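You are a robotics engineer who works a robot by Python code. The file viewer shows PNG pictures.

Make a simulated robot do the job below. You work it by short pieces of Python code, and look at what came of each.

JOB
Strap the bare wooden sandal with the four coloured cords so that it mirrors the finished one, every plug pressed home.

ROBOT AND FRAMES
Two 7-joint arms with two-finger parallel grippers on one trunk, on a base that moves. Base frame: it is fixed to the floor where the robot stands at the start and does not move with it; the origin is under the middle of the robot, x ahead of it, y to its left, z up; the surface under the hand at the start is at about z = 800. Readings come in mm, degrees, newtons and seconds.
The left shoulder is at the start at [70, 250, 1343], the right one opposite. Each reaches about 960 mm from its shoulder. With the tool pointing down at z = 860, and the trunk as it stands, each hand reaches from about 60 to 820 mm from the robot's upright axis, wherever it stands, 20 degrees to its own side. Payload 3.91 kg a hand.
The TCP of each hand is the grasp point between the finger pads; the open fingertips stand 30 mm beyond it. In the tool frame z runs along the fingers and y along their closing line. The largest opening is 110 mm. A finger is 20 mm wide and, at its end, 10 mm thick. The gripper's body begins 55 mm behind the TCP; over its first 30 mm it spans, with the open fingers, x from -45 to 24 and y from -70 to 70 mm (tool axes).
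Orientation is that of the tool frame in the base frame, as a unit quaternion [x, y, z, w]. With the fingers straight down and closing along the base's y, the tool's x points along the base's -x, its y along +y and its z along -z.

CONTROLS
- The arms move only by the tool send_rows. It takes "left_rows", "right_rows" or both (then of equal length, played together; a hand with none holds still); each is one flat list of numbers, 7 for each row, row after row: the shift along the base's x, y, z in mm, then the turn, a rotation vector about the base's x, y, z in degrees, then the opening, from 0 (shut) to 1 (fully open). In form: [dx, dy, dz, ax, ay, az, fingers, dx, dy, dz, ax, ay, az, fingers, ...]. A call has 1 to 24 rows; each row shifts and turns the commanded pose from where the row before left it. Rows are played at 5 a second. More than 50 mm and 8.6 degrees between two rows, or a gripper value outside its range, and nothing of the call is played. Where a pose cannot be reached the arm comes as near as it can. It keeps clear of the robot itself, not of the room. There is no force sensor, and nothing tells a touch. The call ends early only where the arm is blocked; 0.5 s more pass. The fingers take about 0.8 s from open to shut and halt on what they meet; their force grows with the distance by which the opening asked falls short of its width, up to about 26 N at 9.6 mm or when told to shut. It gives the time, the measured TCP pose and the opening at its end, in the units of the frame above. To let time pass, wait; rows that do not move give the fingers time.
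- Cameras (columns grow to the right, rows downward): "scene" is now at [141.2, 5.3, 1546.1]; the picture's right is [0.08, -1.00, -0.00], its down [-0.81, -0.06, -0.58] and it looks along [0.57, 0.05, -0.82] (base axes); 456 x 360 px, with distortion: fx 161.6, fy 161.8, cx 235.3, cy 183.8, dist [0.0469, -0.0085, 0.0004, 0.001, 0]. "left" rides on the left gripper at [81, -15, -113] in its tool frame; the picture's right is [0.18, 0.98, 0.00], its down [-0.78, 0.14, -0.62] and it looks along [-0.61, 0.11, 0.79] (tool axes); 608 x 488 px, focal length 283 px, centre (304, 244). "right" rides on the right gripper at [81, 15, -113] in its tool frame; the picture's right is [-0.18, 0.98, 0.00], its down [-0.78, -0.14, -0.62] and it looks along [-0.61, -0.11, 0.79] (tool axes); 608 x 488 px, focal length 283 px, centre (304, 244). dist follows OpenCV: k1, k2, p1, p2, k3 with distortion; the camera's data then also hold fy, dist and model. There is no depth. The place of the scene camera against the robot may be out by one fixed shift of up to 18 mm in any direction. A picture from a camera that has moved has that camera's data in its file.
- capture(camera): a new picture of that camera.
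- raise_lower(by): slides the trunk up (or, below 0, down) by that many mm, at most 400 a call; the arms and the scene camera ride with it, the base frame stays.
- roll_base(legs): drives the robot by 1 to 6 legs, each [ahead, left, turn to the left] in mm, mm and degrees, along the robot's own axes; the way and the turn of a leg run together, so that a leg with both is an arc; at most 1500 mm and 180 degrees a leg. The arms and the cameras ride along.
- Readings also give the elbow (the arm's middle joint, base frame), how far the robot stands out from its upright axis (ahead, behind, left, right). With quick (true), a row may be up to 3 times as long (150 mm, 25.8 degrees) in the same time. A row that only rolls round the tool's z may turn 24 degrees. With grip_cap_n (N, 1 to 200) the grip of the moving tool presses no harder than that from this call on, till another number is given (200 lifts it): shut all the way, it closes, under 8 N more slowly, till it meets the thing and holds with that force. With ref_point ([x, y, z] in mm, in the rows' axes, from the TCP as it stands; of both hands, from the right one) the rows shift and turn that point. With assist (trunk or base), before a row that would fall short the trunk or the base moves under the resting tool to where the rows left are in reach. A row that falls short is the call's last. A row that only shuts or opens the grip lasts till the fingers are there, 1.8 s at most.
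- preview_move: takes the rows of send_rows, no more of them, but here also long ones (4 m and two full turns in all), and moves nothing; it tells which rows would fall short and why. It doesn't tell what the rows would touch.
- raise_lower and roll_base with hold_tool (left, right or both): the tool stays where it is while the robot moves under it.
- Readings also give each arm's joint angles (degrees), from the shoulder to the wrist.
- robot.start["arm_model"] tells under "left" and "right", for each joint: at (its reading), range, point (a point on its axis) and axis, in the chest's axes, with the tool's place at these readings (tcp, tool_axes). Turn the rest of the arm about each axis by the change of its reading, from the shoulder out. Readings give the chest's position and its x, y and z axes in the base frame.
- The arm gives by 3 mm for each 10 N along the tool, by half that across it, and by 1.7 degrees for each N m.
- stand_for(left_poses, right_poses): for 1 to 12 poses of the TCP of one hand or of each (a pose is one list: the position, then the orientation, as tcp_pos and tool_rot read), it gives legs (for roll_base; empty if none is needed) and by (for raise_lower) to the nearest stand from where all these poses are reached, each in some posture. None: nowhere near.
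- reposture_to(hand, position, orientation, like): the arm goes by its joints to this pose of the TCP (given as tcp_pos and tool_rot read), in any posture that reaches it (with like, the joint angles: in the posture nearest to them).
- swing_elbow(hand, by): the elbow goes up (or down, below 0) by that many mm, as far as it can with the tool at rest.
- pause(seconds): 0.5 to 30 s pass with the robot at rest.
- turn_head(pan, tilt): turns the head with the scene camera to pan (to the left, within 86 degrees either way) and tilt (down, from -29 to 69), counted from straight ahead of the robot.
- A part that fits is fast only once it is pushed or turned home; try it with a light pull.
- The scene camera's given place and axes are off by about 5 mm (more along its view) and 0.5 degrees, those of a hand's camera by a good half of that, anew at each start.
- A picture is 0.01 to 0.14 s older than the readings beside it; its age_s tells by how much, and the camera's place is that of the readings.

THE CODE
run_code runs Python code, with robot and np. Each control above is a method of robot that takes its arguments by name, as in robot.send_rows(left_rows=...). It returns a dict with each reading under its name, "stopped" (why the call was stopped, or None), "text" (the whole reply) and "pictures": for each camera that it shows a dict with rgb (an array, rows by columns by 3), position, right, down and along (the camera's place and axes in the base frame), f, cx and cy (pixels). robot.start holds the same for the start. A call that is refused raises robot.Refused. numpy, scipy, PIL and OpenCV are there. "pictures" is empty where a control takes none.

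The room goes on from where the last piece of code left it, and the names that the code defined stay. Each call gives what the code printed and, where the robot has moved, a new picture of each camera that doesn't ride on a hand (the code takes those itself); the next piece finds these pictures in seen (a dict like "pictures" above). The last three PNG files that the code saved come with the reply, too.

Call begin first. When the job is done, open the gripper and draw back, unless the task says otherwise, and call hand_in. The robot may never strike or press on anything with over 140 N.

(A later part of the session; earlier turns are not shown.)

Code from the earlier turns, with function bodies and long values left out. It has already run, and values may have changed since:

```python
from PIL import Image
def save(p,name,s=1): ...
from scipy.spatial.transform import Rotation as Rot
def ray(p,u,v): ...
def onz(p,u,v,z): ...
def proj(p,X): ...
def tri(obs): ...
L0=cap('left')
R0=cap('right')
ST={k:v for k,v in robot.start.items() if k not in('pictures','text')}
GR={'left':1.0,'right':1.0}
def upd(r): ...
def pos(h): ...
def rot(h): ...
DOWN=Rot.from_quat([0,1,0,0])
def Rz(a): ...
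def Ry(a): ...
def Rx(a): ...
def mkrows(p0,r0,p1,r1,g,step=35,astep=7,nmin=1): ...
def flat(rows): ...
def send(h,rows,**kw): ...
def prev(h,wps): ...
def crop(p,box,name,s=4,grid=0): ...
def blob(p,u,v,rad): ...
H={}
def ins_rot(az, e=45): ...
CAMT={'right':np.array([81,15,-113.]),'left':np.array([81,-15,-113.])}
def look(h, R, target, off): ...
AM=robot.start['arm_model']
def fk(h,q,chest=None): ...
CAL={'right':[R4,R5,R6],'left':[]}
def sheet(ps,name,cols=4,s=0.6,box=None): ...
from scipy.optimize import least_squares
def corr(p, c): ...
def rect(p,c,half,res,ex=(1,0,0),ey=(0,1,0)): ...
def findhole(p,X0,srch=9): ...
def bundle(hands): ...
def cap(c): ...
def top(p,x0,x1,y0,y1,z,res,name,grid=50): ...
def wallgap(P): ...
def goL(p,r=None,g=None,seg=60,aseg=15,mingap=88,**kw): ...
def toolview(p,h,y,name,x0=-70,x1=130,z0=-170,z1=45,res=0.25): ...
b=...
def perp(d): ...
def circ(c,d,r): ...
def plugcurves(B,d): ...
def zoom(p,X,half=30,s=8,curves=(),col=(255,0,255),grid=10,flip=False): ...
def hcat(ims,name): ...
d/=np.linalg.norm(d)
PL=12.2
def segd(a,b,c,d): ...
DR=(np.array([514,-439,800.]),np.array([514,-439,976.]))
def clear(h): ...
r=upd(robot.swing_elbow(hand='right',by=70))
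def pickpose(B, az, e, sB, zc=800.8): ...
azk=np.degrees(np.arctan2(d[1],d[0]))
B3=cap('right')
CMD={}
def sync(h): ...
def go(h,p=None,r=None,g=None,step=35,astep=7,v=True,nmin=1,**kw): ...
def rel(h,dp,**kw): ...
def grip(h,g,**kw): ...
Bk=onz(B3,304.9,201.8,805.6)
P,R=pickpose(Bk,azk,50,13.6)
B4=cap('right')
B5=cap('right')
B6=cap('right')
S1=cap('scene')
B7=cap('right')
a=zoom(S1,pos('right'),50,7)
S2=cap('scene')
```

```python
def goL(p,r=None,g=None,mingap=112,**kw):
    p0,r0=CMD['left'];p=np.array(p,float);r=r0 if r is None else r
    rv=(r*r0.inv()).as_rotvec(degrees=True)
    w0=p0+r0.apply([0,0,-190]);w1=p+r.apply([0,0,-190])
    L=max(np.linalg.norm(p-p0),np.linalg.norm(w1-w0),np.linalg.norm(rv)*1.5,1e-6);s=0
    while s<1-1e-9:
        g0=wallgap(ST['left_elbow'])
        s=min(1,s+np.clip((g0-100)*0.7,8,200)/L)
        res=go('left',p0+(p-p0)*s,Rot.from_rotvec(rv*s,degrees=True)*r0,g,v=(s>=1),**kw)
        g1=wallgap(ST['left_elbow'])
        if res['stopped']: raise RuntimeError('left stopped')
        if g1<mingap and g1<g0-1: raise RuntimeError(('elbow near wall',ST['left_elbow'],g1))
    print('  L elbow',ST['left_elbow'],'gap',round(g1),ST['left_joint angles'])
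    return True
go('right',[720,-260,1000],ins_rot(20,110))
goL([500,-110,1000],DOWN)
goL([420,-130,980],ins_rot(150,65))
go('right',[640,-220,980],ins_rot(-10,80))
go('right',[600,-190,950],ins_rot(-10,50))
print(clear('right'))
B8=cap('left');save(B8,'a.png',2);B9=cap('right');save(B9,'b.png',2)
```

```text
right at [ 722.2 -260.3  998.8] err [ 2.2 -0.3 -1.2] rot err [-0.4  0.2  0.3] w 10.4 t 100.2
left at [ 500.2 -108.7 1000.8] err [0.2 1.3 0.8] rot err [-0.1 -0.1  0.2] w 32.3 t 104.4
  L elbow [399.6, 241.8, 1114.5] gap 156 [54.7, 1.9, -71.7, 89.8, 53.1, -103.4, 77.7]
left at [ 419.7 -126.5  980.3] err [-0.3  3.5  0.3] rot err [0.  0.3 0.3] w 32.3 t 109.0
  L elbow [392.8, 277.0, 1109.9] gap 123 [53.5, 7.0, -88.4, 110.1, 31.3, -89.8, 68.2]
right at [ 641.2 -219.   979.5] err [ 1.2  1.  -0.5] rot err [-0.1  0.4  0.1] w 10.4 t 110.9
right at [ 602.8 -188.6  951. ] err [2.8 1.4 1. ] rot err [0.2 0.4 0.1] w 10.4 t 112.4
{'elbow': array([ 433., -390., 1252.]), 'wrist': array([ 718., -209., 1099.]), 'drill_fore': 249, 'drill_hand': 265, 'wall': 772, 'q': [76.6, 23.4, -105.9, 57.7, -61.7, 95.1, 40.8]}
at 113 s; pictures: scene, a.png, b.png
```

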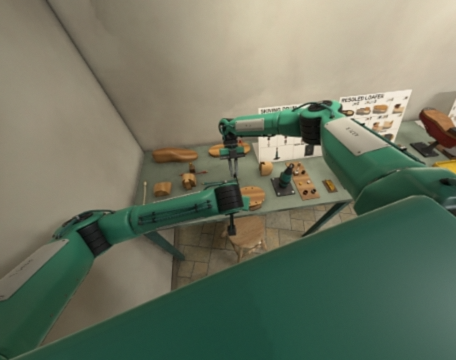

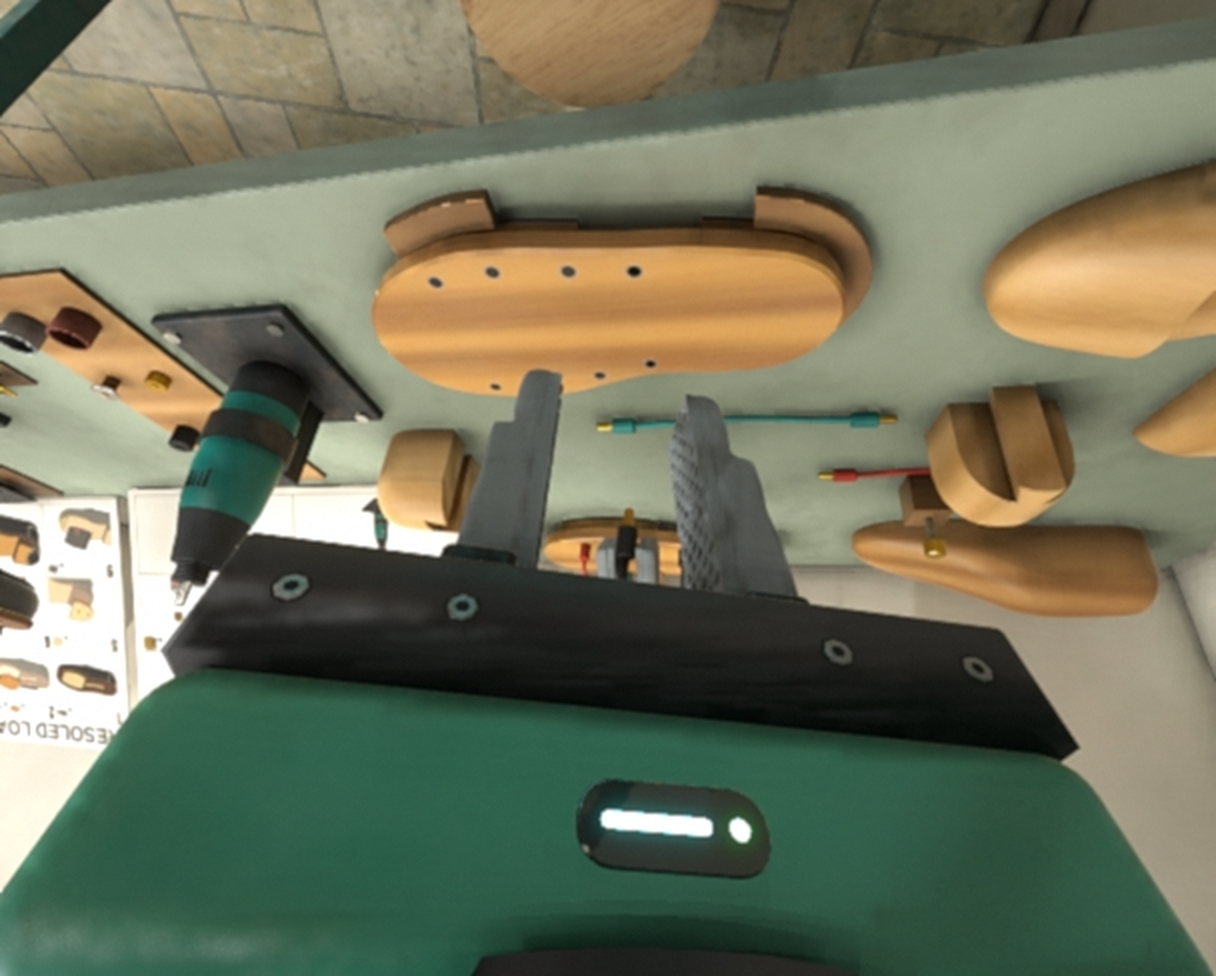

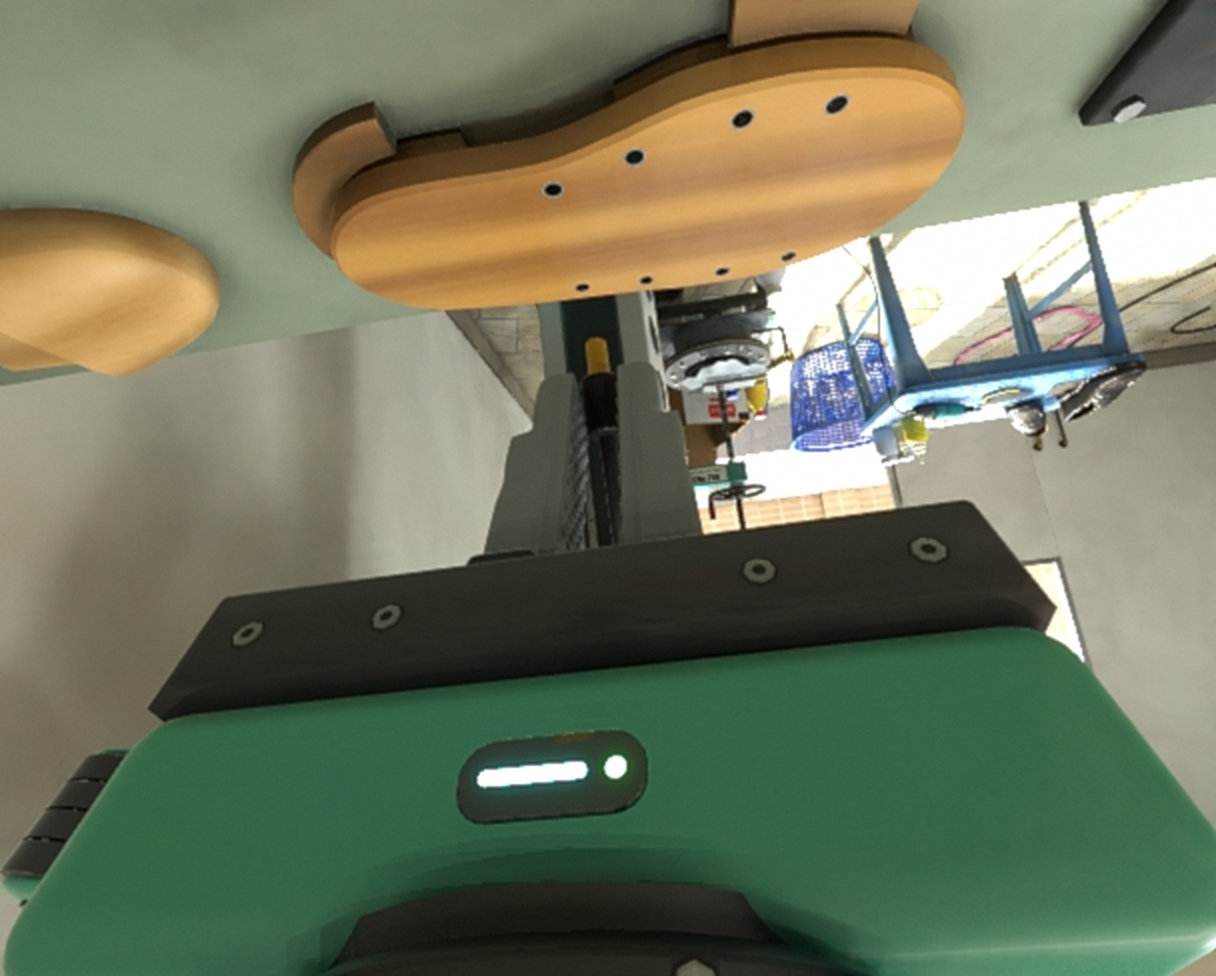

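```python
print(prev('left',[([400,-200,980],ins_rot(155,40))]))
goL([420,-200,980],ins_rot(150,65))
goL([420,-220,980],ins_rot(150,35))
B8=cap('left');save(B8,'a.png',2)
S3=cap('scene');hcat([zoom(S3,pos('right'),50,7)],'b.png')
```

```text
every row is in reach
left at [ 419.2 -197.6  980.4] err [-0.8  2.4  0.4] rot err [-0.1 -0.2 -0.3] w 32.3 t 118.8
  L elbow [390.5, 208.6, 1108.5] gap 190 [53.6, -3.0, -88.6, 100.2, 30.7, -89.5, 67.9]
left at [ 419.  -217.6  980.4] err [-1.   2.4  0.4] rot err [-0.3  0.  -0.1] w 32.3 t 120.6
  L elbow [381.7, 219.8, 1090.6] gap 181 [51.5, -1.7, -100.1, 103.4, -3.7, -81.0, 81.8]
at 121 s; pictures: scene, a.png, b.png
```

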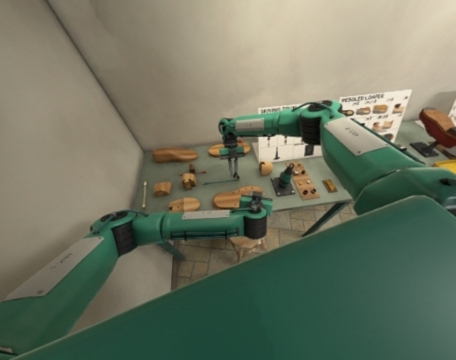

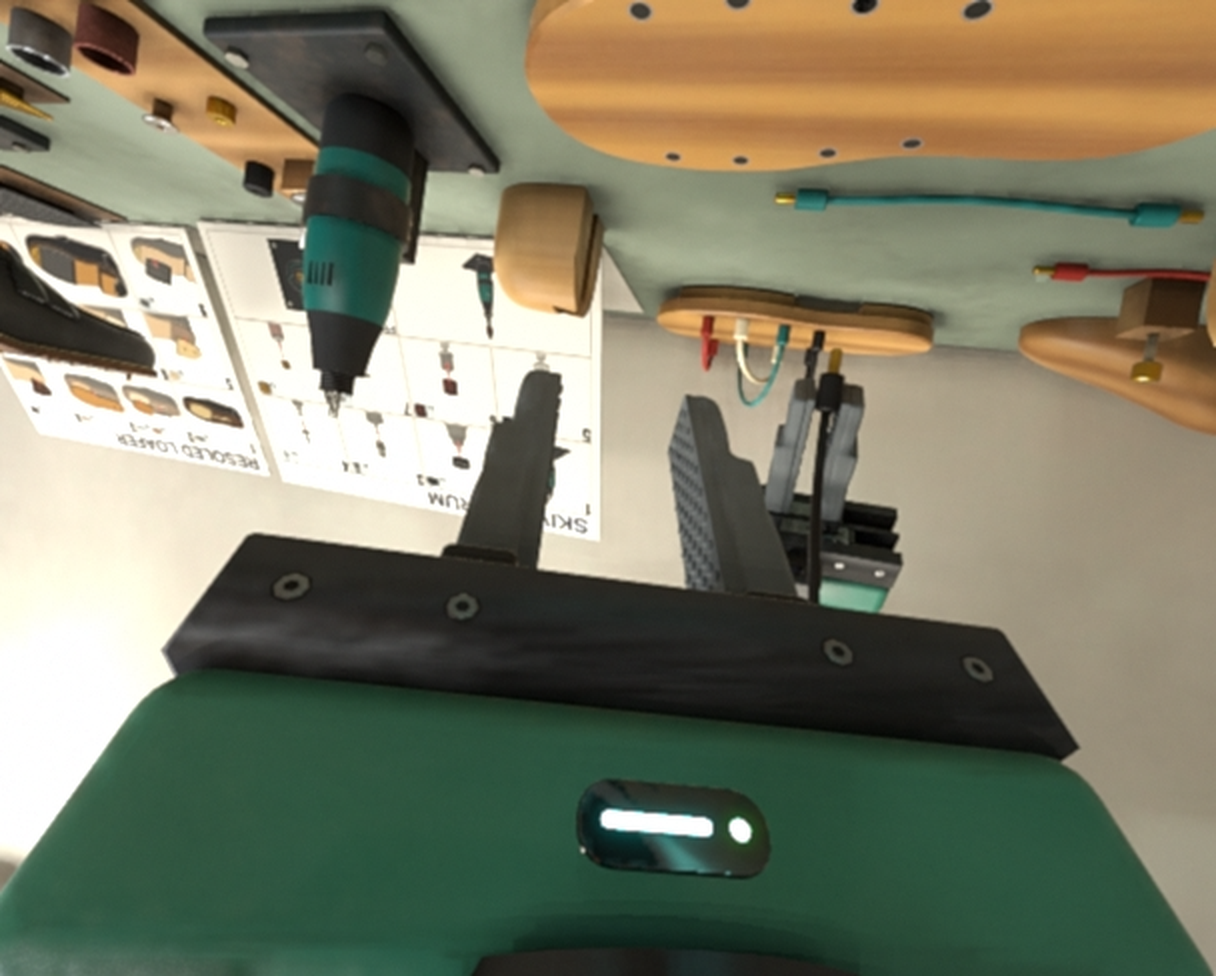

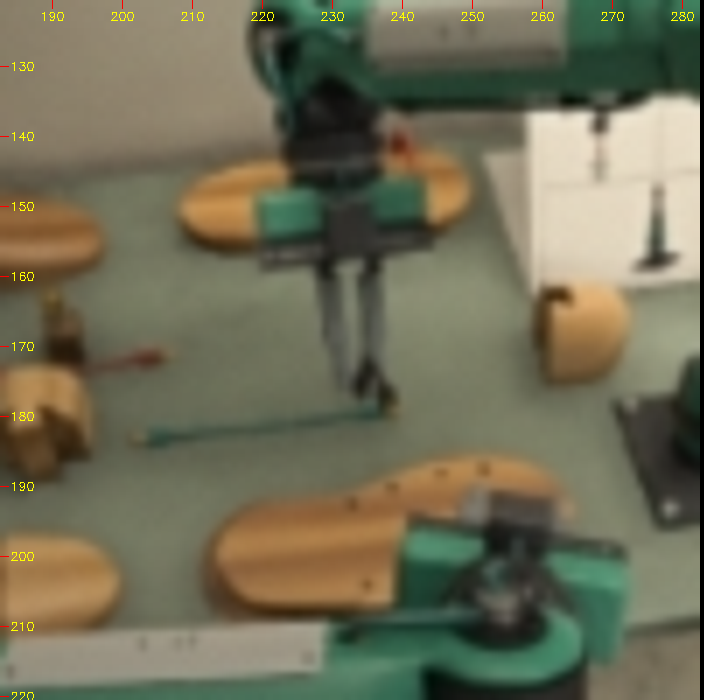

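```python
def ik(h,P,R,q0,elbow=None,w=0.02,chest=None):
    rg=np.array(AM[h]['range'],float)
    def res(q):
        pts,Rt=fk(h,q,chest)
        out=np.r_[pts[7]-P,(Rt*R.inv()).as_rotvec(degrees=True)*3,(q-q0)*0.002]
        if elbow is not None: out=np.r_[out,(pts[3]-elbow)*w]
        return out
    s=least_squares(res,np.clip(q0,rg[:,0]+.1,rg[:,1]-.1),bounds=(rg[:,0],rg[:,1]),max_nfev=60)
    return s.x,round(float(np.linalg.norm(s.fun[:6])),1),fk(h,s.x,chest)[0][3]
def tipto(X,R,off=(0,0,25)): return np.array(X,float)-R.apply(off)
qR=np.array([64.7,50.9,-106.2,122.2,-151.3,67.7,-90.6])
for n in('n1','n4'):
    for az in(150,170,190):
        R=ins_rot(az,50);print(n,az,ik('right',tipto(H[n]+[0,0,10],R),R,qR,np.array([300,-540,1200])))
qF=np.array([76.6,23.4,-105.9,57.7,-61.7,95.1,40.8])
for e in(50,90,130,150,170,190):
    R=ins_rot(-10,e);X=H['f4']+[0,0,10+min(e-50,110)];qF,err,el=ik('right',tipto(X,R),R,qF,np.array([330,-520,1200]));print(e,qF,err,el)
qL=np.array([51.5,-1.7,-100.1,103.4,-3.7,-81.0,81.8])
for e in(20,50,90,130,150,170):
    R=ins_rot(170,e);X=H['n4']+[0,0,10+min(e-20,110)];qL,err,el=ik('left',tipto(X,R),R,qL,np.array([380,220,1100]));print('L',e,qL,err,el)
```

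```text
n1 150 (array([  70.7,   37.8, -129.6,  116.2, -164. ,   84. ,  -40.7]), 0.2, array([ 372.5, -482.1, 1223.7]))
n1 170 (array([  83.9,   31.6, -147. ,  118. , -164. ,   70.5,  -42.5]), 20.9, array([ 412.1, -449.7, 1290.2]))
n1 190 (array([ -17.3,   22.8,   -9.2,  118.2, -164. ,   56.5, -172. ]), 9.8, array([ -21.9, -401.5,  984.5]))
n4 150 (array([  57.4,   29.3, -109.7,  109. , -164. ,   93.3,  -52.2]), 0.1, array([ 367.6, -428.4, 1145.1]))
n4 170 (array([  78.4,   22.7, -138.8,  113.4, -164. ,   75.7,  -42.5]), 0.6, array([ 432.8, -391.5, 1253.5]))
n4 190 (array([  86.4,   20.4, -147. ,  114.6, -164. ,   61.5,  -51.4]), 24.5, array([ 446.3, -378.6, 1302.9]))
50 [ 61.2  20.4 -89.9  52.2 -78.9  95.7  40.7] 0.1 [ 404.2 -369.8 1159.6]
90 [  61.4   36.6  -88.2   94.9 -114.6   77.    70.8] 0.0 [ 362.1 -471.7 1184.6]
130 [  60.7   40.2  -99.   115.2 -163.9   79.8  100.1] 0.0 [ 345.4 -492.5 1185.1]
150 [  91.8   15.  -147.   116.4 -164.    87.1  147.9] 8.9 [ 459.  -342.2 1339.4]
170 [  85.4    8.3 -147.   110.8 -164.   107.4  152.7] 34.9 [ 464.2 -296.3 1295. ]
190 [  80.9    5.1 -147.   102.8 -164.   115.   156.1] 66.6 [ 461.2 -273.8 1263.9]
L 20 [  51.2   -5.5 -121.5   81.7  -17.8  -87.9  117.2] 0.0 [ 372.   195.4 1087.2]
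L 50 [  52.8    0.1 -101.5   91.5   11.7  -82.5   93.9] 0.0 [ 385.7  231.9 1098.8]
L 90 [ 51.9  -4.4 -77.1  78.6  49.4 -95.4  66.5] 0.0 [ 384.7  200.8 1101.8]
L 130 [  57.9  -18.2  -66.1   40.3   74.2 -114.6   48.9] 0.1 [ 390.6  108.1 1151.7]
L 150 [  65.4  -23.   -91.6   20.6  110.3 -115.    40.8] 23.2 [ 397.    76.  1193.5]
L 170 [  68.3  -23.  -124.2   18.8  153.3 -115.    40.4] 61.6 [ 401.3   79.2 1199.6]
at 121 s; pictures: none, as the robot has not moved
```

```python
def worstgap(P,R):
    w=np.array(P)+R.apply([0,0,-190]);s=fk('left',ST['left_joint angles'])[0][1];dv=w-s;D=np.linalg.norm(dv);dv/=D
    a=(400.5**2-370.5**2+D*D)/(2*D);r=np.sqrt(max(400.5**2-a*a,0));n=np.array([.177,.984,0])
    return round(D),round(wallgap(s+a*dv)-r*np.sqrt(1-(n@dv)**2))
LOBS=(np.array([690,-35,965.]),ins_rot(60,60))
print(worstgap(*LOBS))
go('right',[680,-250,1010],ins_rot(10,90))
go('right',[700,-290,1020],ins_rot(47,135));print(clear('right'))
goL([450,-190,1030],ins_rot(150,70))
goL([560,-110,1030],ins_rot(130,85))
goL([690,-20,1010],ins_rot(60,75))
print(clear('left'))
q=np.array(ST['right_joint angles']);print(q)
def flipq(q):
    q=np.array(q,float).copy();q[5]*=-1
    for i in(4,6): q[i]=(q[i]+360)%360-180
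    return q
print(flipq(q))
for s in np.linspace(0,1,7): print(fk('right',q+(flipq(q)-q)*s)[0][7])
```

```text
(730, 126)
right at [ 681.8 -248.4 1009.5] err [ 1.8  1.6 -0.5] rot err [-0.2  0.6  0.1] w 10.4 t 123.2
right at [ 700.7 -289.9 1019.6] err [ 0.7  0.1 -0.4] rot err [-0.4 -0.1  0.2] w 10.4 t 125.5
{'elbow': array([ 307., -567., 1280.]), 'wrist': array([ 605., -385., 1157.]), 'drill_fore': 206, 'drill_hand': 202, 'wall': 969, 'q': [75.9, 55.1, -97.4, 87.9, -79.5, 27.9, -25.6]}
left at [ 449.5 -187.6 1030.5] err [-0.5  2.4  0.5] rot err [-0.5  0.3 -0.1] w 32.3 t 128.0
  L elbow [408.3, 209.7, 1137.3] gap 186 [58.1, -2.7, -81.8, 99.3, 41.1, -94.0, 63.2]
left at [ 558.5 -106.9 1030.1] err [-1.5  3.1  0.1] rot err [-0.7  0.1  0.2] w 32.3 t 131.7
  L elbow [434.2, 259.6, 1181.5] gap 133 [65.3, 4.5, -77.1, 84.9, 62.1, -92.4, 25.9]
Traceback (most recent call last):
  File "code25", line 12, in <module>
    goL([690,-20,1010],ins_rot(60,75))
    ~~~^^^^^^^^^^^^^^^^^^^^^^^^^^^^^^^
  File "code22", line 13, in goL
    if g1<mingap and g1<g0-1: raise RuntimeError(('elbow near wall',ST['left_elbow'],g1))
                              ^^^^^^^^^^^^^^^^^^^^^^^^^^^^^^^^^^^^^^^^^^^^^^^^^^^^^^^^^^^
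RuntimeError: ('elbow near wall', [438.6, 279.7, 1183.5], 111.99100800000001)
at 134 s; pictures: scene
```

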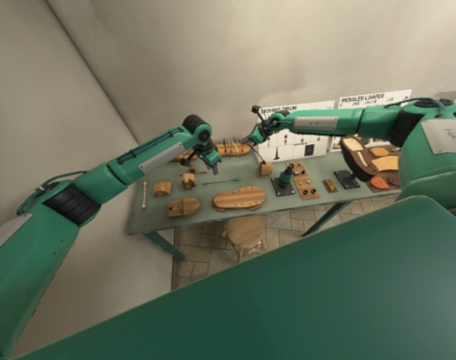

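```python
def swing(h,by):
    r=upd(robot.swing_elbow(hand=h,by=by))
    if r['stopped']: print(r['text'])
    print('  swing',h,ST[h+'_elbow'],round(wallgap(ST[h+'_elbow'])),ST[h+'_joint angles'],pos(h)-CMD[h][0])
print(CMD['left'][0],pos('left'))
swing('left',-70)
goL([700,-70,1000],ins_rot(75,75))
goL(*LOBS)
q=np.array(ST['right_joint angles']);print(q)
def flipq(q):
    q=np.array(q,float).copy();q[5]*=-1
    for i in(4,6): q[i]=(q[i]+360)%360-180
    return q
print(flipq(q))
for s in np.linspace(0,1,7): print(fk('right',q+(flipq(q)-q)*s)[0][7])
```

```text
[ 589.6  -89.5 1025.5] [ 588.9  -86.2 1024.8]
  swing left [401.0, 248.2, 1119.8] 150 [54.4, 2.4, -59.9, 81.5, 50.2, -99.8, -2.6] [-0.7  2.8 -0.8]
left at [701.7 -66.7 998.5] err [ 1.7  3.3 -1.5] rot err [-0.4  0.4  0. ] w 32.3 t 139.1
  L elbow [431.6, 222.5, 1168.5] gap 170 [62.6, -1.2, -58.7, 51.5, 62.7, -87.4, -61.5]
left at [689.  -32.9 964.3] err [-1.   2.1 -0.7] rot err [-0.1  0.4 -0.2] w 32.3 t 141.6
  L elbow [418.0, 244.6, 1145.1] gap 150 [58.5, 1.7, -52.8, 46.4, 73.8, -88.3, -86.8]
[ 76.   55.2 -97.6  88.1 -79.7  27.9 -25.2]
[ 76.   55.2 -97.6  88.1 100.3 -27.9 154.8]
[ 696.6 -287.7 1021.7]
[ 708.1 -258.6 1059.3]
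[ 731.7 -260.6 1089. ]
[ 752.4 -282.8 1094.1]
[ 755.9 -305.2 1073.4]
[ 735.7 -309.5 1041.5]
[ 696.7 -287.8 1021.7]
at 142 s; pictures: scene
```

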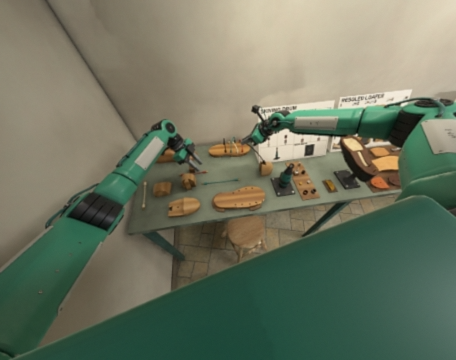

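```python
go('right',[680,-270,1050],ins_rot(47,145)*Rz(0))
print(clear('right'))
go('right',r=CMD['right'][1]*Rz(-50) if False else CMD['right'][1]*Rz(20))
print(clear('right'))
```

```text
right at [ 681.  -269.4 1049.8] err [ 1.   0.6 -0.2] rot err [-0.2 -0.1 -0.1] w 10.4 t 143.0
{'elbow': array([ 282., -584., 1278.]), 'wrist': array([ 569., -381., 1161.]), 'drill_fore': 201, 'drill_hand': 197, 'wall': 990, 'q': [73.3, 59.3, -94.6, 95.7, -79.2, 18.6, -25.8]}
right at [ 680.8 -269.7 1050.5] err [0.8 0.3 0.5] rot err [-0.3  0.1  0. ] w 10.4 t 144.0
{'elbow': array([ 284., -584., 1283.]), 'wrist': array([ 571., -382., 1162.]), 'drill_fore': 202, 'drill_hand': 199, 'wall': 989, 'q': [74.8, 59.2, -96.4, 95.5, -77.1, 18.2, -7.2]}
at 144 s; pictures: scene
```

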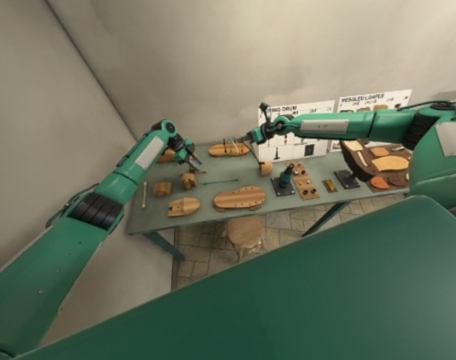

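```python
go('right',r=CMD['right'][1]*Rz(35))
q=np.array(ST['right_joint angles']);print(q,flipq(q))
for s in np.linspace(0,1,5): print(fk('right',q+(flipq(q)-q)*s)[0][7])
def repost(h,P,R,like):
    r=upd(robot.reposture_to(hand=h,position=[float(x) for x in P],orientation=[float(x) for x in R.as_quat()],like=[float(x) for x in like]))
    CMD[h]=(np.array(P,float),R)
    if r['stopped']: print(r['text']);sync(h)
    print(h,'reposture',pos(h),pos(h)-P,(rot(h)*R.inv()).as_rotvec(degrees=True),ST[h+'_joint angles'],ST[h+'_elbow'],ST['t'])
if q[6]>12: repost('right',*CMD['right'],flipq(q))
p=cap('right');hcat([zoom(B6,(303,205),40,6),zoom(p,(303,205),40,6)],'a.png')
```

```text
right at [ 680.6 -268.4 1049.1] err [ 0.6  1.6 -0.9] rot err [-0.2 -0.   0.2] w 10.4 t 147.0
[  78.1   58.8 -101.    95.3  -73.6   16.4   25.7] [  78.1   58.8 -101.    95.3  106.4  -16.4 -154.3]
[ 677.5 -268.  1052.4]
[ 690.7 -254.  1087.3]
[ 710.6 -270.7 1095.3]
[ 708.  -284.6 1072.1]
[ 677.5 -268.1 1052.4]
right reposture [ 679.  -269.2 1050.8] [-1.   0.8  0.8] [ 0.1  0.  -0.2] [77.4, 59.8, -98.1, 96.6, 102.5, -18.4, -150.1] [284.8, -584.8, 1282.4] 152.8
at 153 s; pictures: scene, a.png
```

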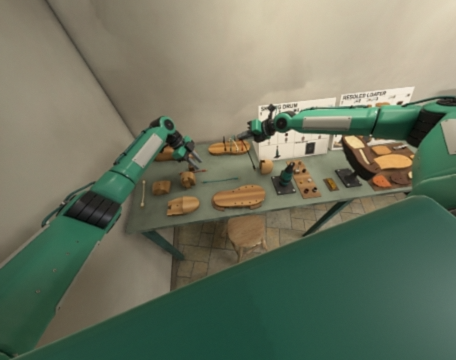

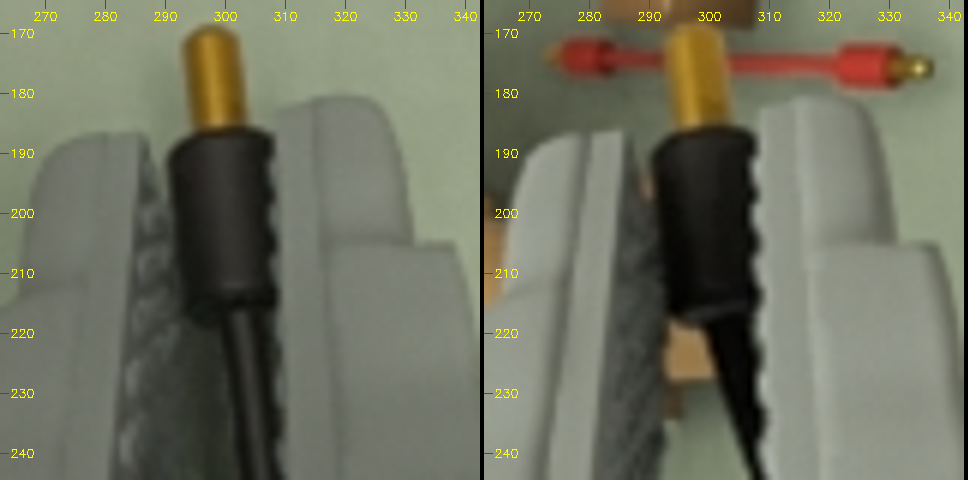

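```python
def path(h,wps,**kw):
    t=prev(h,wps)
    if 'every row' not in t: raise RuntimeError(t)
    for i,(P,R) in enumerate(wps):
        r=go(h,P,R,v=(i==len(wps)-1),**kw)
        if r['stopped'] or 'short' in r['text']: raise RuntimeError('stopped/short')
    print('  ',clear(h))
R=ins_rot(170,50)
path('right',[([600,-260,1030],ins_rot(0,110)),([540,-250,1020],ins_rot(-45,90)),([520,-240,1020],ins_rot(-120,90)),([500,-220,1000],ins_rot(-190,80)),(tipto(H['n4']+[0,0,70],R),R)])
A1=cap('left');save(A1,'a.png',2);A2=cap('right');save(A2,'b.png',2)
```

```text
right at [ 471.  -152.5  917.9] err [ 1.  -0.3  0. ] rot err [ 0.3 -0.3 -0. ] w 10.4 t 165.6
   {'elbow': array([ 369., -477., 1196.]), 'wrist': array([ 346., -131., 1065.]), 'drill_fore': 245, 'drill_hand': 290, 'wall': 869, 'q': [65.9, 37.2, -113.6, 122.6, 12.5, -85.7, 114.6]}
at 166 s; pictures: scene, a.png, b.png
```

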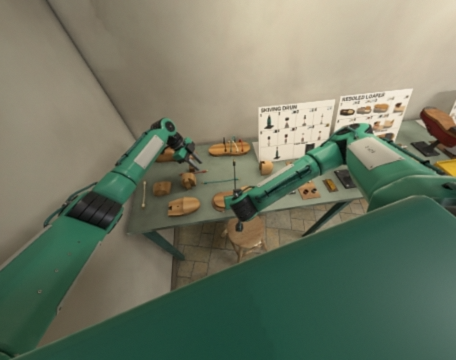

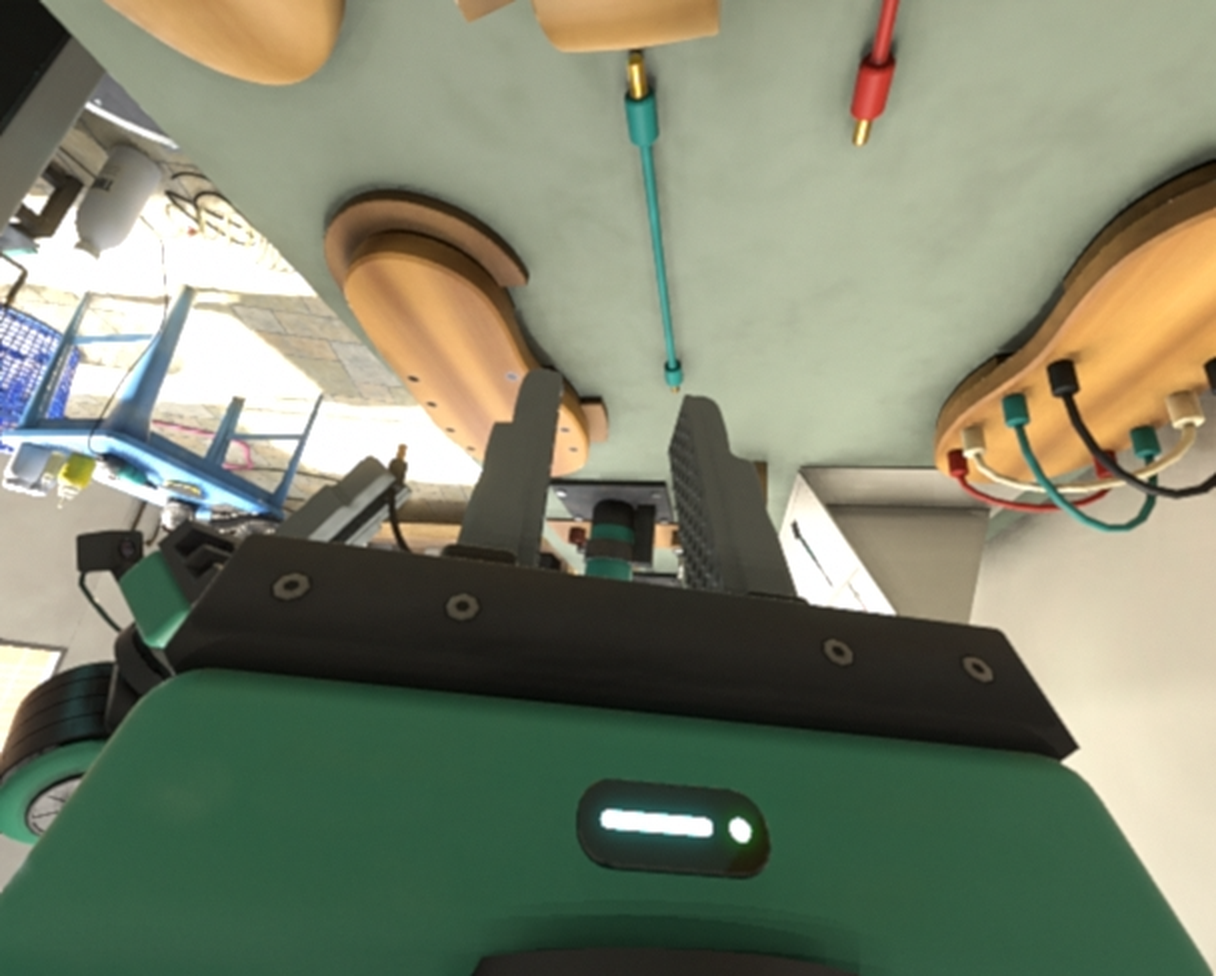

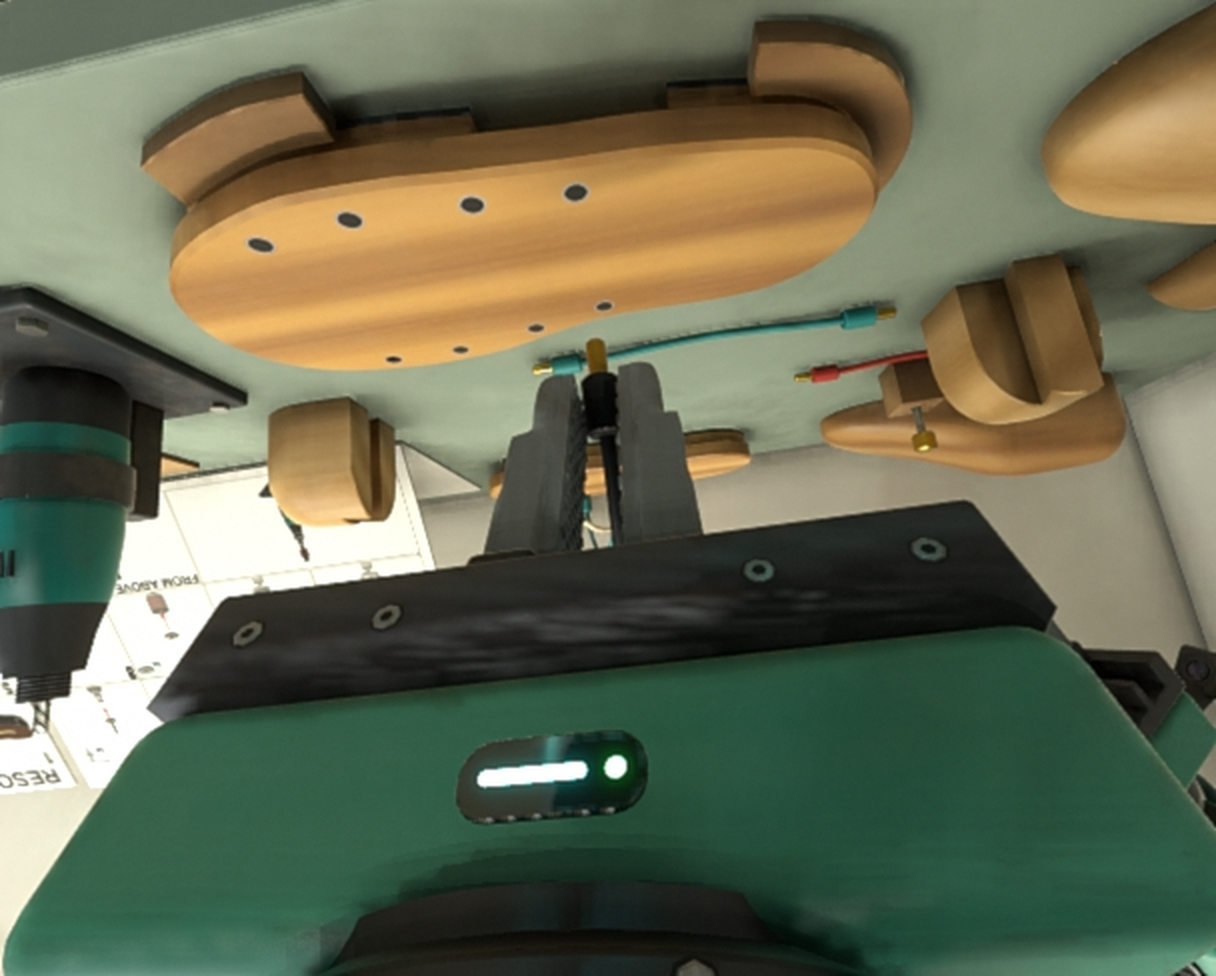

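```python
def intool(p,h,X): return p['rot'][h].inv().apply(np.array(X)-p['tcp'][h])
Bw=onz(B5,299.5,189.3,805.6);Bt=intool(B5,'right',Bw);dt=np.array([np.cos(np.radians(50)),0,np.sin(np.radians(50))]);print(Bt)
Bt[1]=0
def held(p,h='right'): return p['tcp'][h]+p['rot'][h].apply(Bt),p['rot'][h].apply(dt)
LO2=(np.array([620,-75,905.]),ins_rot(50,55));print(worstgap(*LO2))
goL(*LO2,g=0.8)
def hover(n,R,gap): return H[n]+[0,0,gap+PL]-R.apply(Bt)
go('right',hover('n4',R,6),R,step=15)
def both(n,name,half=30,s=10):
    pl=cap('left');pr=cap('right');ims=[]
    for p in(pl,pr):
        B,d=held(p);ims.append(zoom(p,H[n]+[0,0,12],half,s,plugcurves(B,d)+[circ(H[n],np.array([0,0,1.]),4.1)]))
    hcat(ims,name);return pl,pr
A1,A2=both('n4','a.png');save(A1,'b.png',2)
```

```text
[ 2.8 -0.8 36.3]
(720, 138)
left at [619.6 -72.4 905.1] err [-0.4  2.6  0.1] rot err [ 0.2  0.4 -0.1] w 87.7 t 171.4
  L elbow [390.7, 230.3, 1103.1] gap 169 [51.9, -0.3, -55.1, 49.3, 75.3, -88.2, -93.0]
right at [ 465.6 -151.5  876.3] err [ 0.6 -0.2 -0.2] rot err [ 0.2 -0.2 -0.2] w 10.4 t 172.5
at 172 s; pictures: scene, a.png, b.png
```

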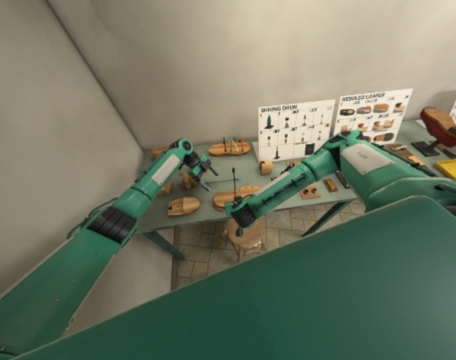

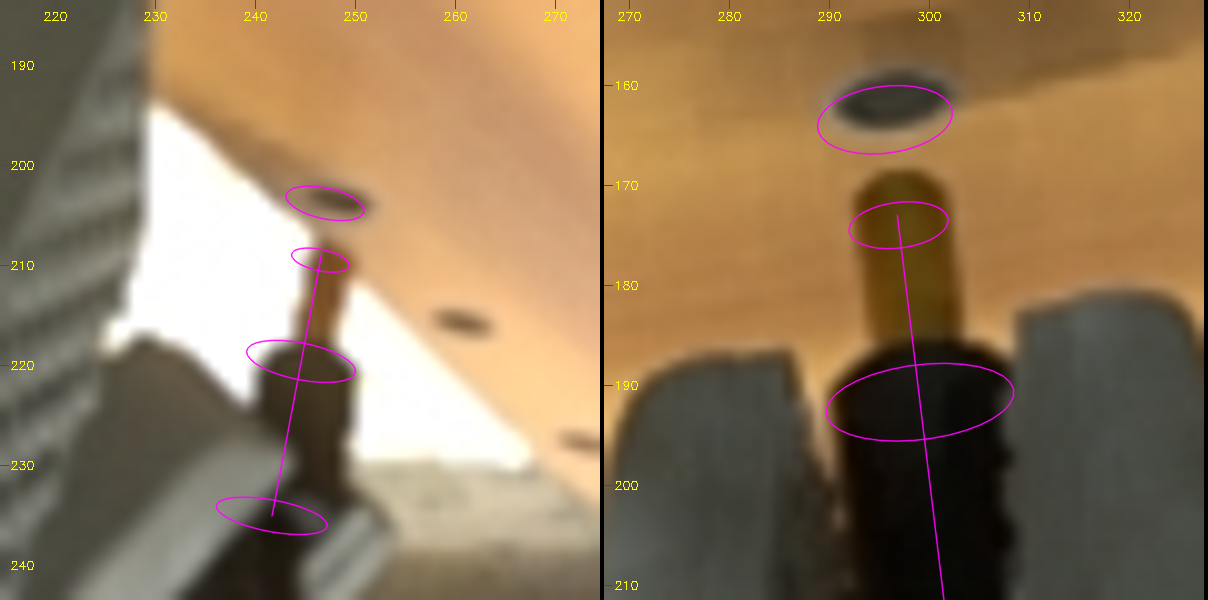

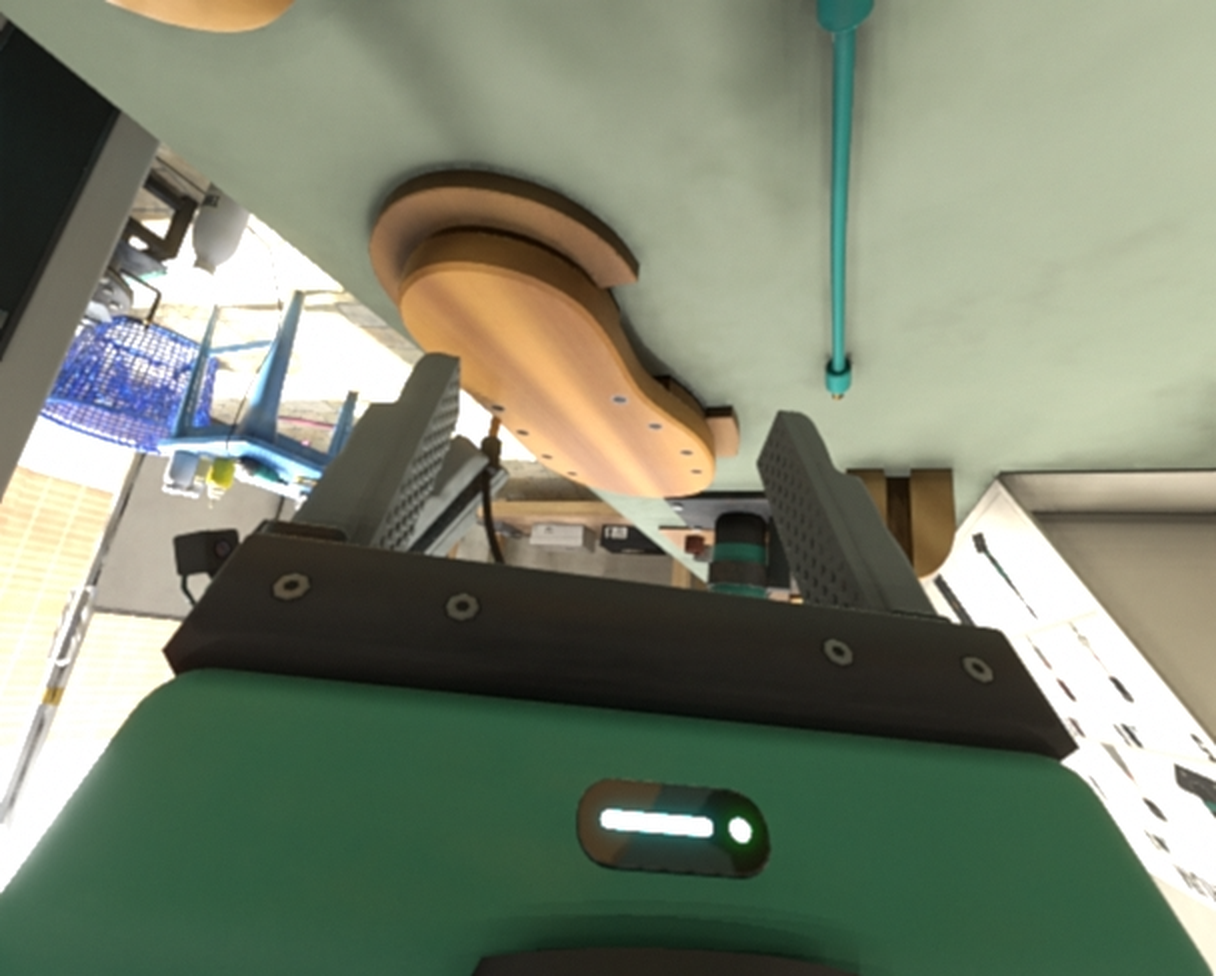

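```python
with np.printoptions(precision=2):
    for p in(B4,B5,B6,B7,B9,A2): print(intool(p,'right',p['position0']),(p['rot']['right'].inv()*Rot.from_matrix(np.stack([p['right0'],p['down0'],p['along0']],1))).as_rotvec(degrees=True))
def shiftcam(p,X,uv):
    # slide the camera sideways so that X falls on pixel uv
    o,d=ray(p,*uv);v=np.array(X)-o;q=dict(p);q['position']=o+(v-d*(v@d));return q
hcat([zoom(A1,(247,218),22,14,grid=5),zoom(A2,(298,175),22,14,grid=5)],'a.png')
```

```text
[  80.18   13.8  -113.06] [-27.67 -33.13  96.08]
[  81.32   13.92 -112.83] [-27.65 -33.27  96.11]
[  79.29   13.28 -111.56] [-27.72 -33.24  96.13]
[  81.03   13.72 -110.48] [-27.61 -33.16  96.09]
[  78.5    14.3  -109.96] [-27.58 -32.8   96.18]
[  81.83   14.33 -111.68] [-27.73 -32.93  96.2 ]
at 172 s; pictures: a.png
```

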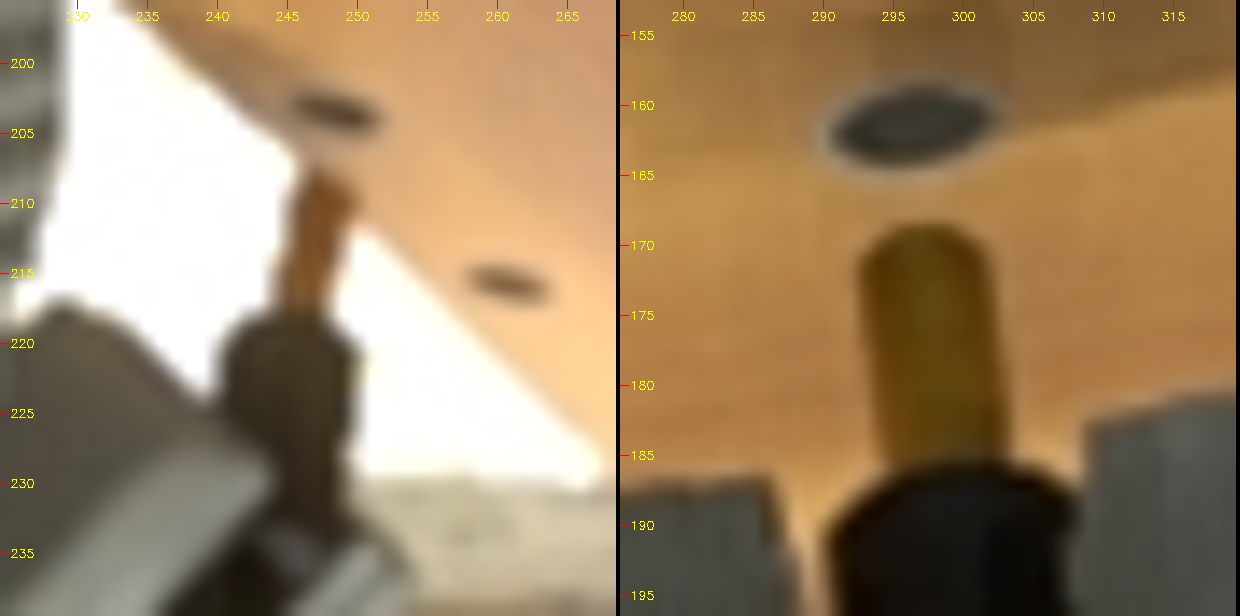

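```python
MOUNT={}
for h,p in(('right',R0),('left',L0)):
    ps=CAL[h];Rs=[];ts=[]
    for p in ps:
        rr=p['rot'][h] if 'rot' in p else Rot.from_quat(p['r'][h+'_tool_rot']);tt=p['tcp'][h] if 'tcp' in p else np.array(p['r'][h+'_tcp_pos'])
        p=corr(p,np.zeros(6))
        Rs.append((rr.inv()*Rot.from_matrix(np.stack([p['right0'],p['down0'],p['along0']],1))).as_quat());ts.append(rr.inv().apply(p['position0']-tt))
    MOUNT[h]=Rot.from_quat(Rs).mean()
    with np.printoptions(precision=2): print(h,np.mean(ts,0),np.std(ts,0),MOUNT[h].as_matrix().T)
def toolof(p):
    h=p['cam'];R=Rot.from_matrix(np.stack([p['right0'],p['down0'],p['along0']],1))*MOUNT[h].inv()
    return p['position0']-R.apply(CAMT[h]),R
with np.printoptions(precision=2):
    for p in(B4,B5,B6,B7,B9,A2): print(toolof(p)[0],p['tcp']['right'])
    print(CMD['right'][0])
    a=shiftcam(A1,H['n4'],(248.5,203.6));b_=shiftcam(A2,H['n4'],(296.4,161.6))
    X,e=tri([(a,247.4,208.7),(b_,297.2,170.6)]);print(X-H['n4'],e)
    P5,R5_=toolof(B5);Bt=R5_.inv().apply(Bw-P5);print(Bt)
    P2,R2_=toolof(A2);print('pred tip',P2+R2_.apply(Bt+PL*dt)-H['n4'])
```

```text
Traceback (most recent call last):
  File "code32", line 6, in <module>
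    rr=p['rot'][h] if 'rot' in p else Rot.from_quat(p['r'][h+'_tool_rot']);tt=p['tcp'][h] if 'tcp' in p else np.array(p['r'][h+'_tcp_pos'])
                                                    ~~~~~~^^^^^^^^^^^^^^^
KeyError: 'right_tool_rot'
at 172 s; pictures: none, as the robot has not moved
```

```python
for h,p in(('right',R0),('left',L0)):
    p=corr(p,np.zeros(6));rr=Rot.from_quat(robot.start[h+'_tool_rot'])
    M=rr.inv()*Rot.from_matrix(np.stack([p['right0'],p['down0'],p['along0']],1))
    with np.printoptions(precision=4): print(h,rr.inv().apply(p['position0']-robot.start[h+'_tcp_pos']),M.as_matrix().T)
    s=1 if h=='right' else -1
    al=np.array([-0.6055,-0.1092*s,0.7883]);ri=np.array([-0.1778*s,0.9841,0]);al/=np.linalg.norm(al);ri-=al*(ri@al);ri/=np.linalg.norm(ri)
    MOUNT[h]=Rot.from_matrix(np.stack([ri,np.cross(al,ri),al],1))
def toolof(p):
    h=p['cam'];R=Rot.from_matrix(np.stack([p['right0'],p['down0'],p['along0']],1))*MOUNT[h].inv()
    return p['position0']-R.apply(CAMT[h]),R
with np.printoptions(precision=2):
    print(np.mean([toolof(p)[0]-p['tcp']['left'] for p in CAL['left']],0),np.std([toolof(p)[0]-p['tcp']['left'] for p in CAL['left']],0))
    for p in(B4,B5,B6,B7,B9,A2): print(toolof(p)[0],p['tcp']['right'])
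    print(CMD['right'][0])
    a=shiftcam(A1,H['n4'],(248.5,203.6));b_=shiftcam(A2,H['n4'],(296.4,161.6))
    X,e=tri([(a,247.4,208.7),(b_,297.2,170.6)]);print(X-H['n4'],e)
    P5,R5_=toolof(B5);Bt=R5_.inv().apply(Bw-P5);print(Bt)
    P2,R2_=toolof(A2);print('pred tip',P2+R2_.apply(Bt+PL*dt)-H['n4'])
```

```text
right [  81.4   14.2 -110.2] [[-0.1778  0.9841 -0.0006]
 [-0.7762 -0.1406 -0.6146]
 [-0.6049 -0.1089  0.7888]]
left [  80.4278  -15.5    -113.8394] [[ 0.1779  0.984   0.0004]
 [-0.7741  0.1402 -0.6174]
 [-0.6076  0.1096  0.7867]]
[-0.13  0.17 -0.33] [0.77 0.65 0.54]
[ 717.   -196.09  826.77] [ 718.4 -196.4  827.4]
[ 717.53 -195.33  826.99] [ 718.5 -196.3  826.9]
[ 716.89 -195.48  851.29] [ 718.5 -196.5  853.6]
[ 721.93 -198.16  999.28] [ 721.7 -200.5 1000.9]
[ 599.14 -187.57  949.81] [ 602.8 -188.6  951. ]
[ 465.76 -151.92  874.66] [ 465.6 -151.5  876.3]
[ 465.   -151.29  876.48]
[-0.22 -0.09  5.92] [array([0. , 0.1]), array([ 0.1, -0.1])]
[ 2.75  0.68 36.28]
pred tip [1.01 0.2  4.21]
at 172 s; pictures: none, as the robot has not moved
```

```python
def snap(n,half=22,s=7):
    pl=cap('left');pr=cap('right')
    return np.vstack([zoom(pl,H[n]+[0,0,10],half,s,grid=10),zoom(pr,(298,186),half,s,grid=10)]),pl,pr
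ims=[]
rel('right',[0.2,0.1,0],v=False)
for dz in(-9,-4,-3,-2):
    r=rel('right',[0,0,dz],step=2)
    im,pl,pr=snap('n4');ims.append(im);print('   cam-tcp minus cmd',toolof(pr)[0]-CMD['right'][0])
    if r['stopped']: break
hcat(ims,'a.png')
```

```text
right at [ 466.1 -151.   869.8] err [0.9 0.2 2.3] rot err [ 0.3 -0.2 -0. ] w 10.4 t 174.0
   cam-tcp minus cmd [ 0.1 -0.9  0.5]
right at [ 465.2 -151.5  865.2] err [ 0.  -0.3  1.7] rot err [ 0.3 -0.3 -0. ] w 10.4 t 174.7
   cam-tcp minus cmd [-0.8 -2.   1.1]
right at [ 465.  -151.4  863.7] err [-0.2 -0.2  3.2] rot err [ 0.2 -0.5 -0. ] w 10.4 t 175.4
   cam-tcp minus cmd [-1.1 -0.3  2. ]
right at [ 463.9 -151.5  863.2] err [-1.3 -0.3  4.7] rot err [ 0.1 -0.8 -0.1] w 10.4 t 175.9
   cam-tcp minus cmd [-0.7 -0.2  2.2]
at 176 s; pictures: scene, a.png
```

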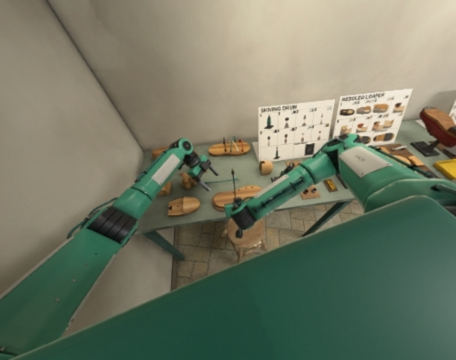

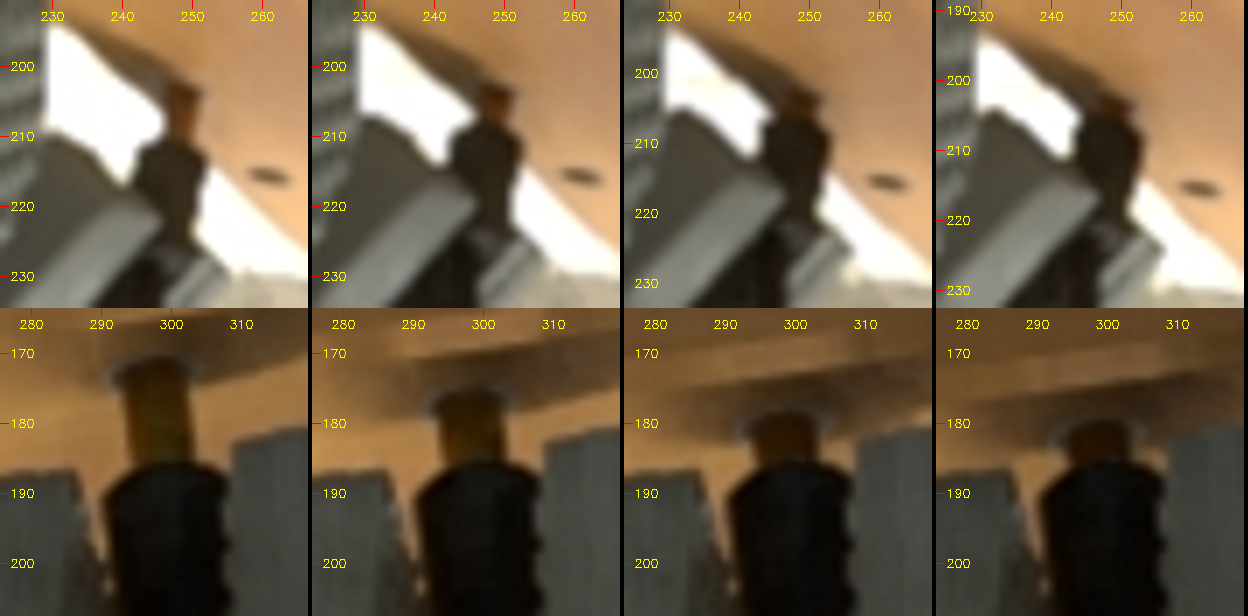

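```python
ims=[]
for dz in(-2,-2,-2,-2):
    r=rel('right',[0,0,dz],step=2)
    im,pl,pr=snap('n4');ims.append(im);print('   cam-tcp',toolof(pr)[0],toolof(pr)[0]-CMD['right'][0])
    if r['stopped']: break
hcat(ims,'a.png')
```

```text
right at [ 464.5 -151.5  860.3] err [-0.7 -0.3  3.8] rot err [ 0.1 -0.8 -0.1] w 10.4 t 176.4
   cam-tcp [ 464.9 -151.1  859.9] [-0.3  0.1  3.5]
right at [ 464.7 -151.1  857.2] err [-0.5  0.1  2.7] rot err [ 0.2 -0.7 -0.2] w 10.4 t 176.8
   cam-tcp [ 465.3 -150.8  857.6] [0.1 0.4 3.1]
right at [ 464.5 -151.   856.9] err [-0.7  0.2  4.4] rot err [ 0.1 -0.9 -0.1] w 10.4 t 177.3
   cam-tcp [ 464.4 -150.1  857. ] [-0.8  1.   4.5]
right at [ 464.4 -151.   856.8] err [-0.8  0.2  6.3] rot err [-0.  -1.  -0.2] w 10.4 t 177.8
   cam-tcp [ 464.8 -150.2  857.1] [-0.4  1.   6.7]
at 178 s; pictures: scene, a.png
```

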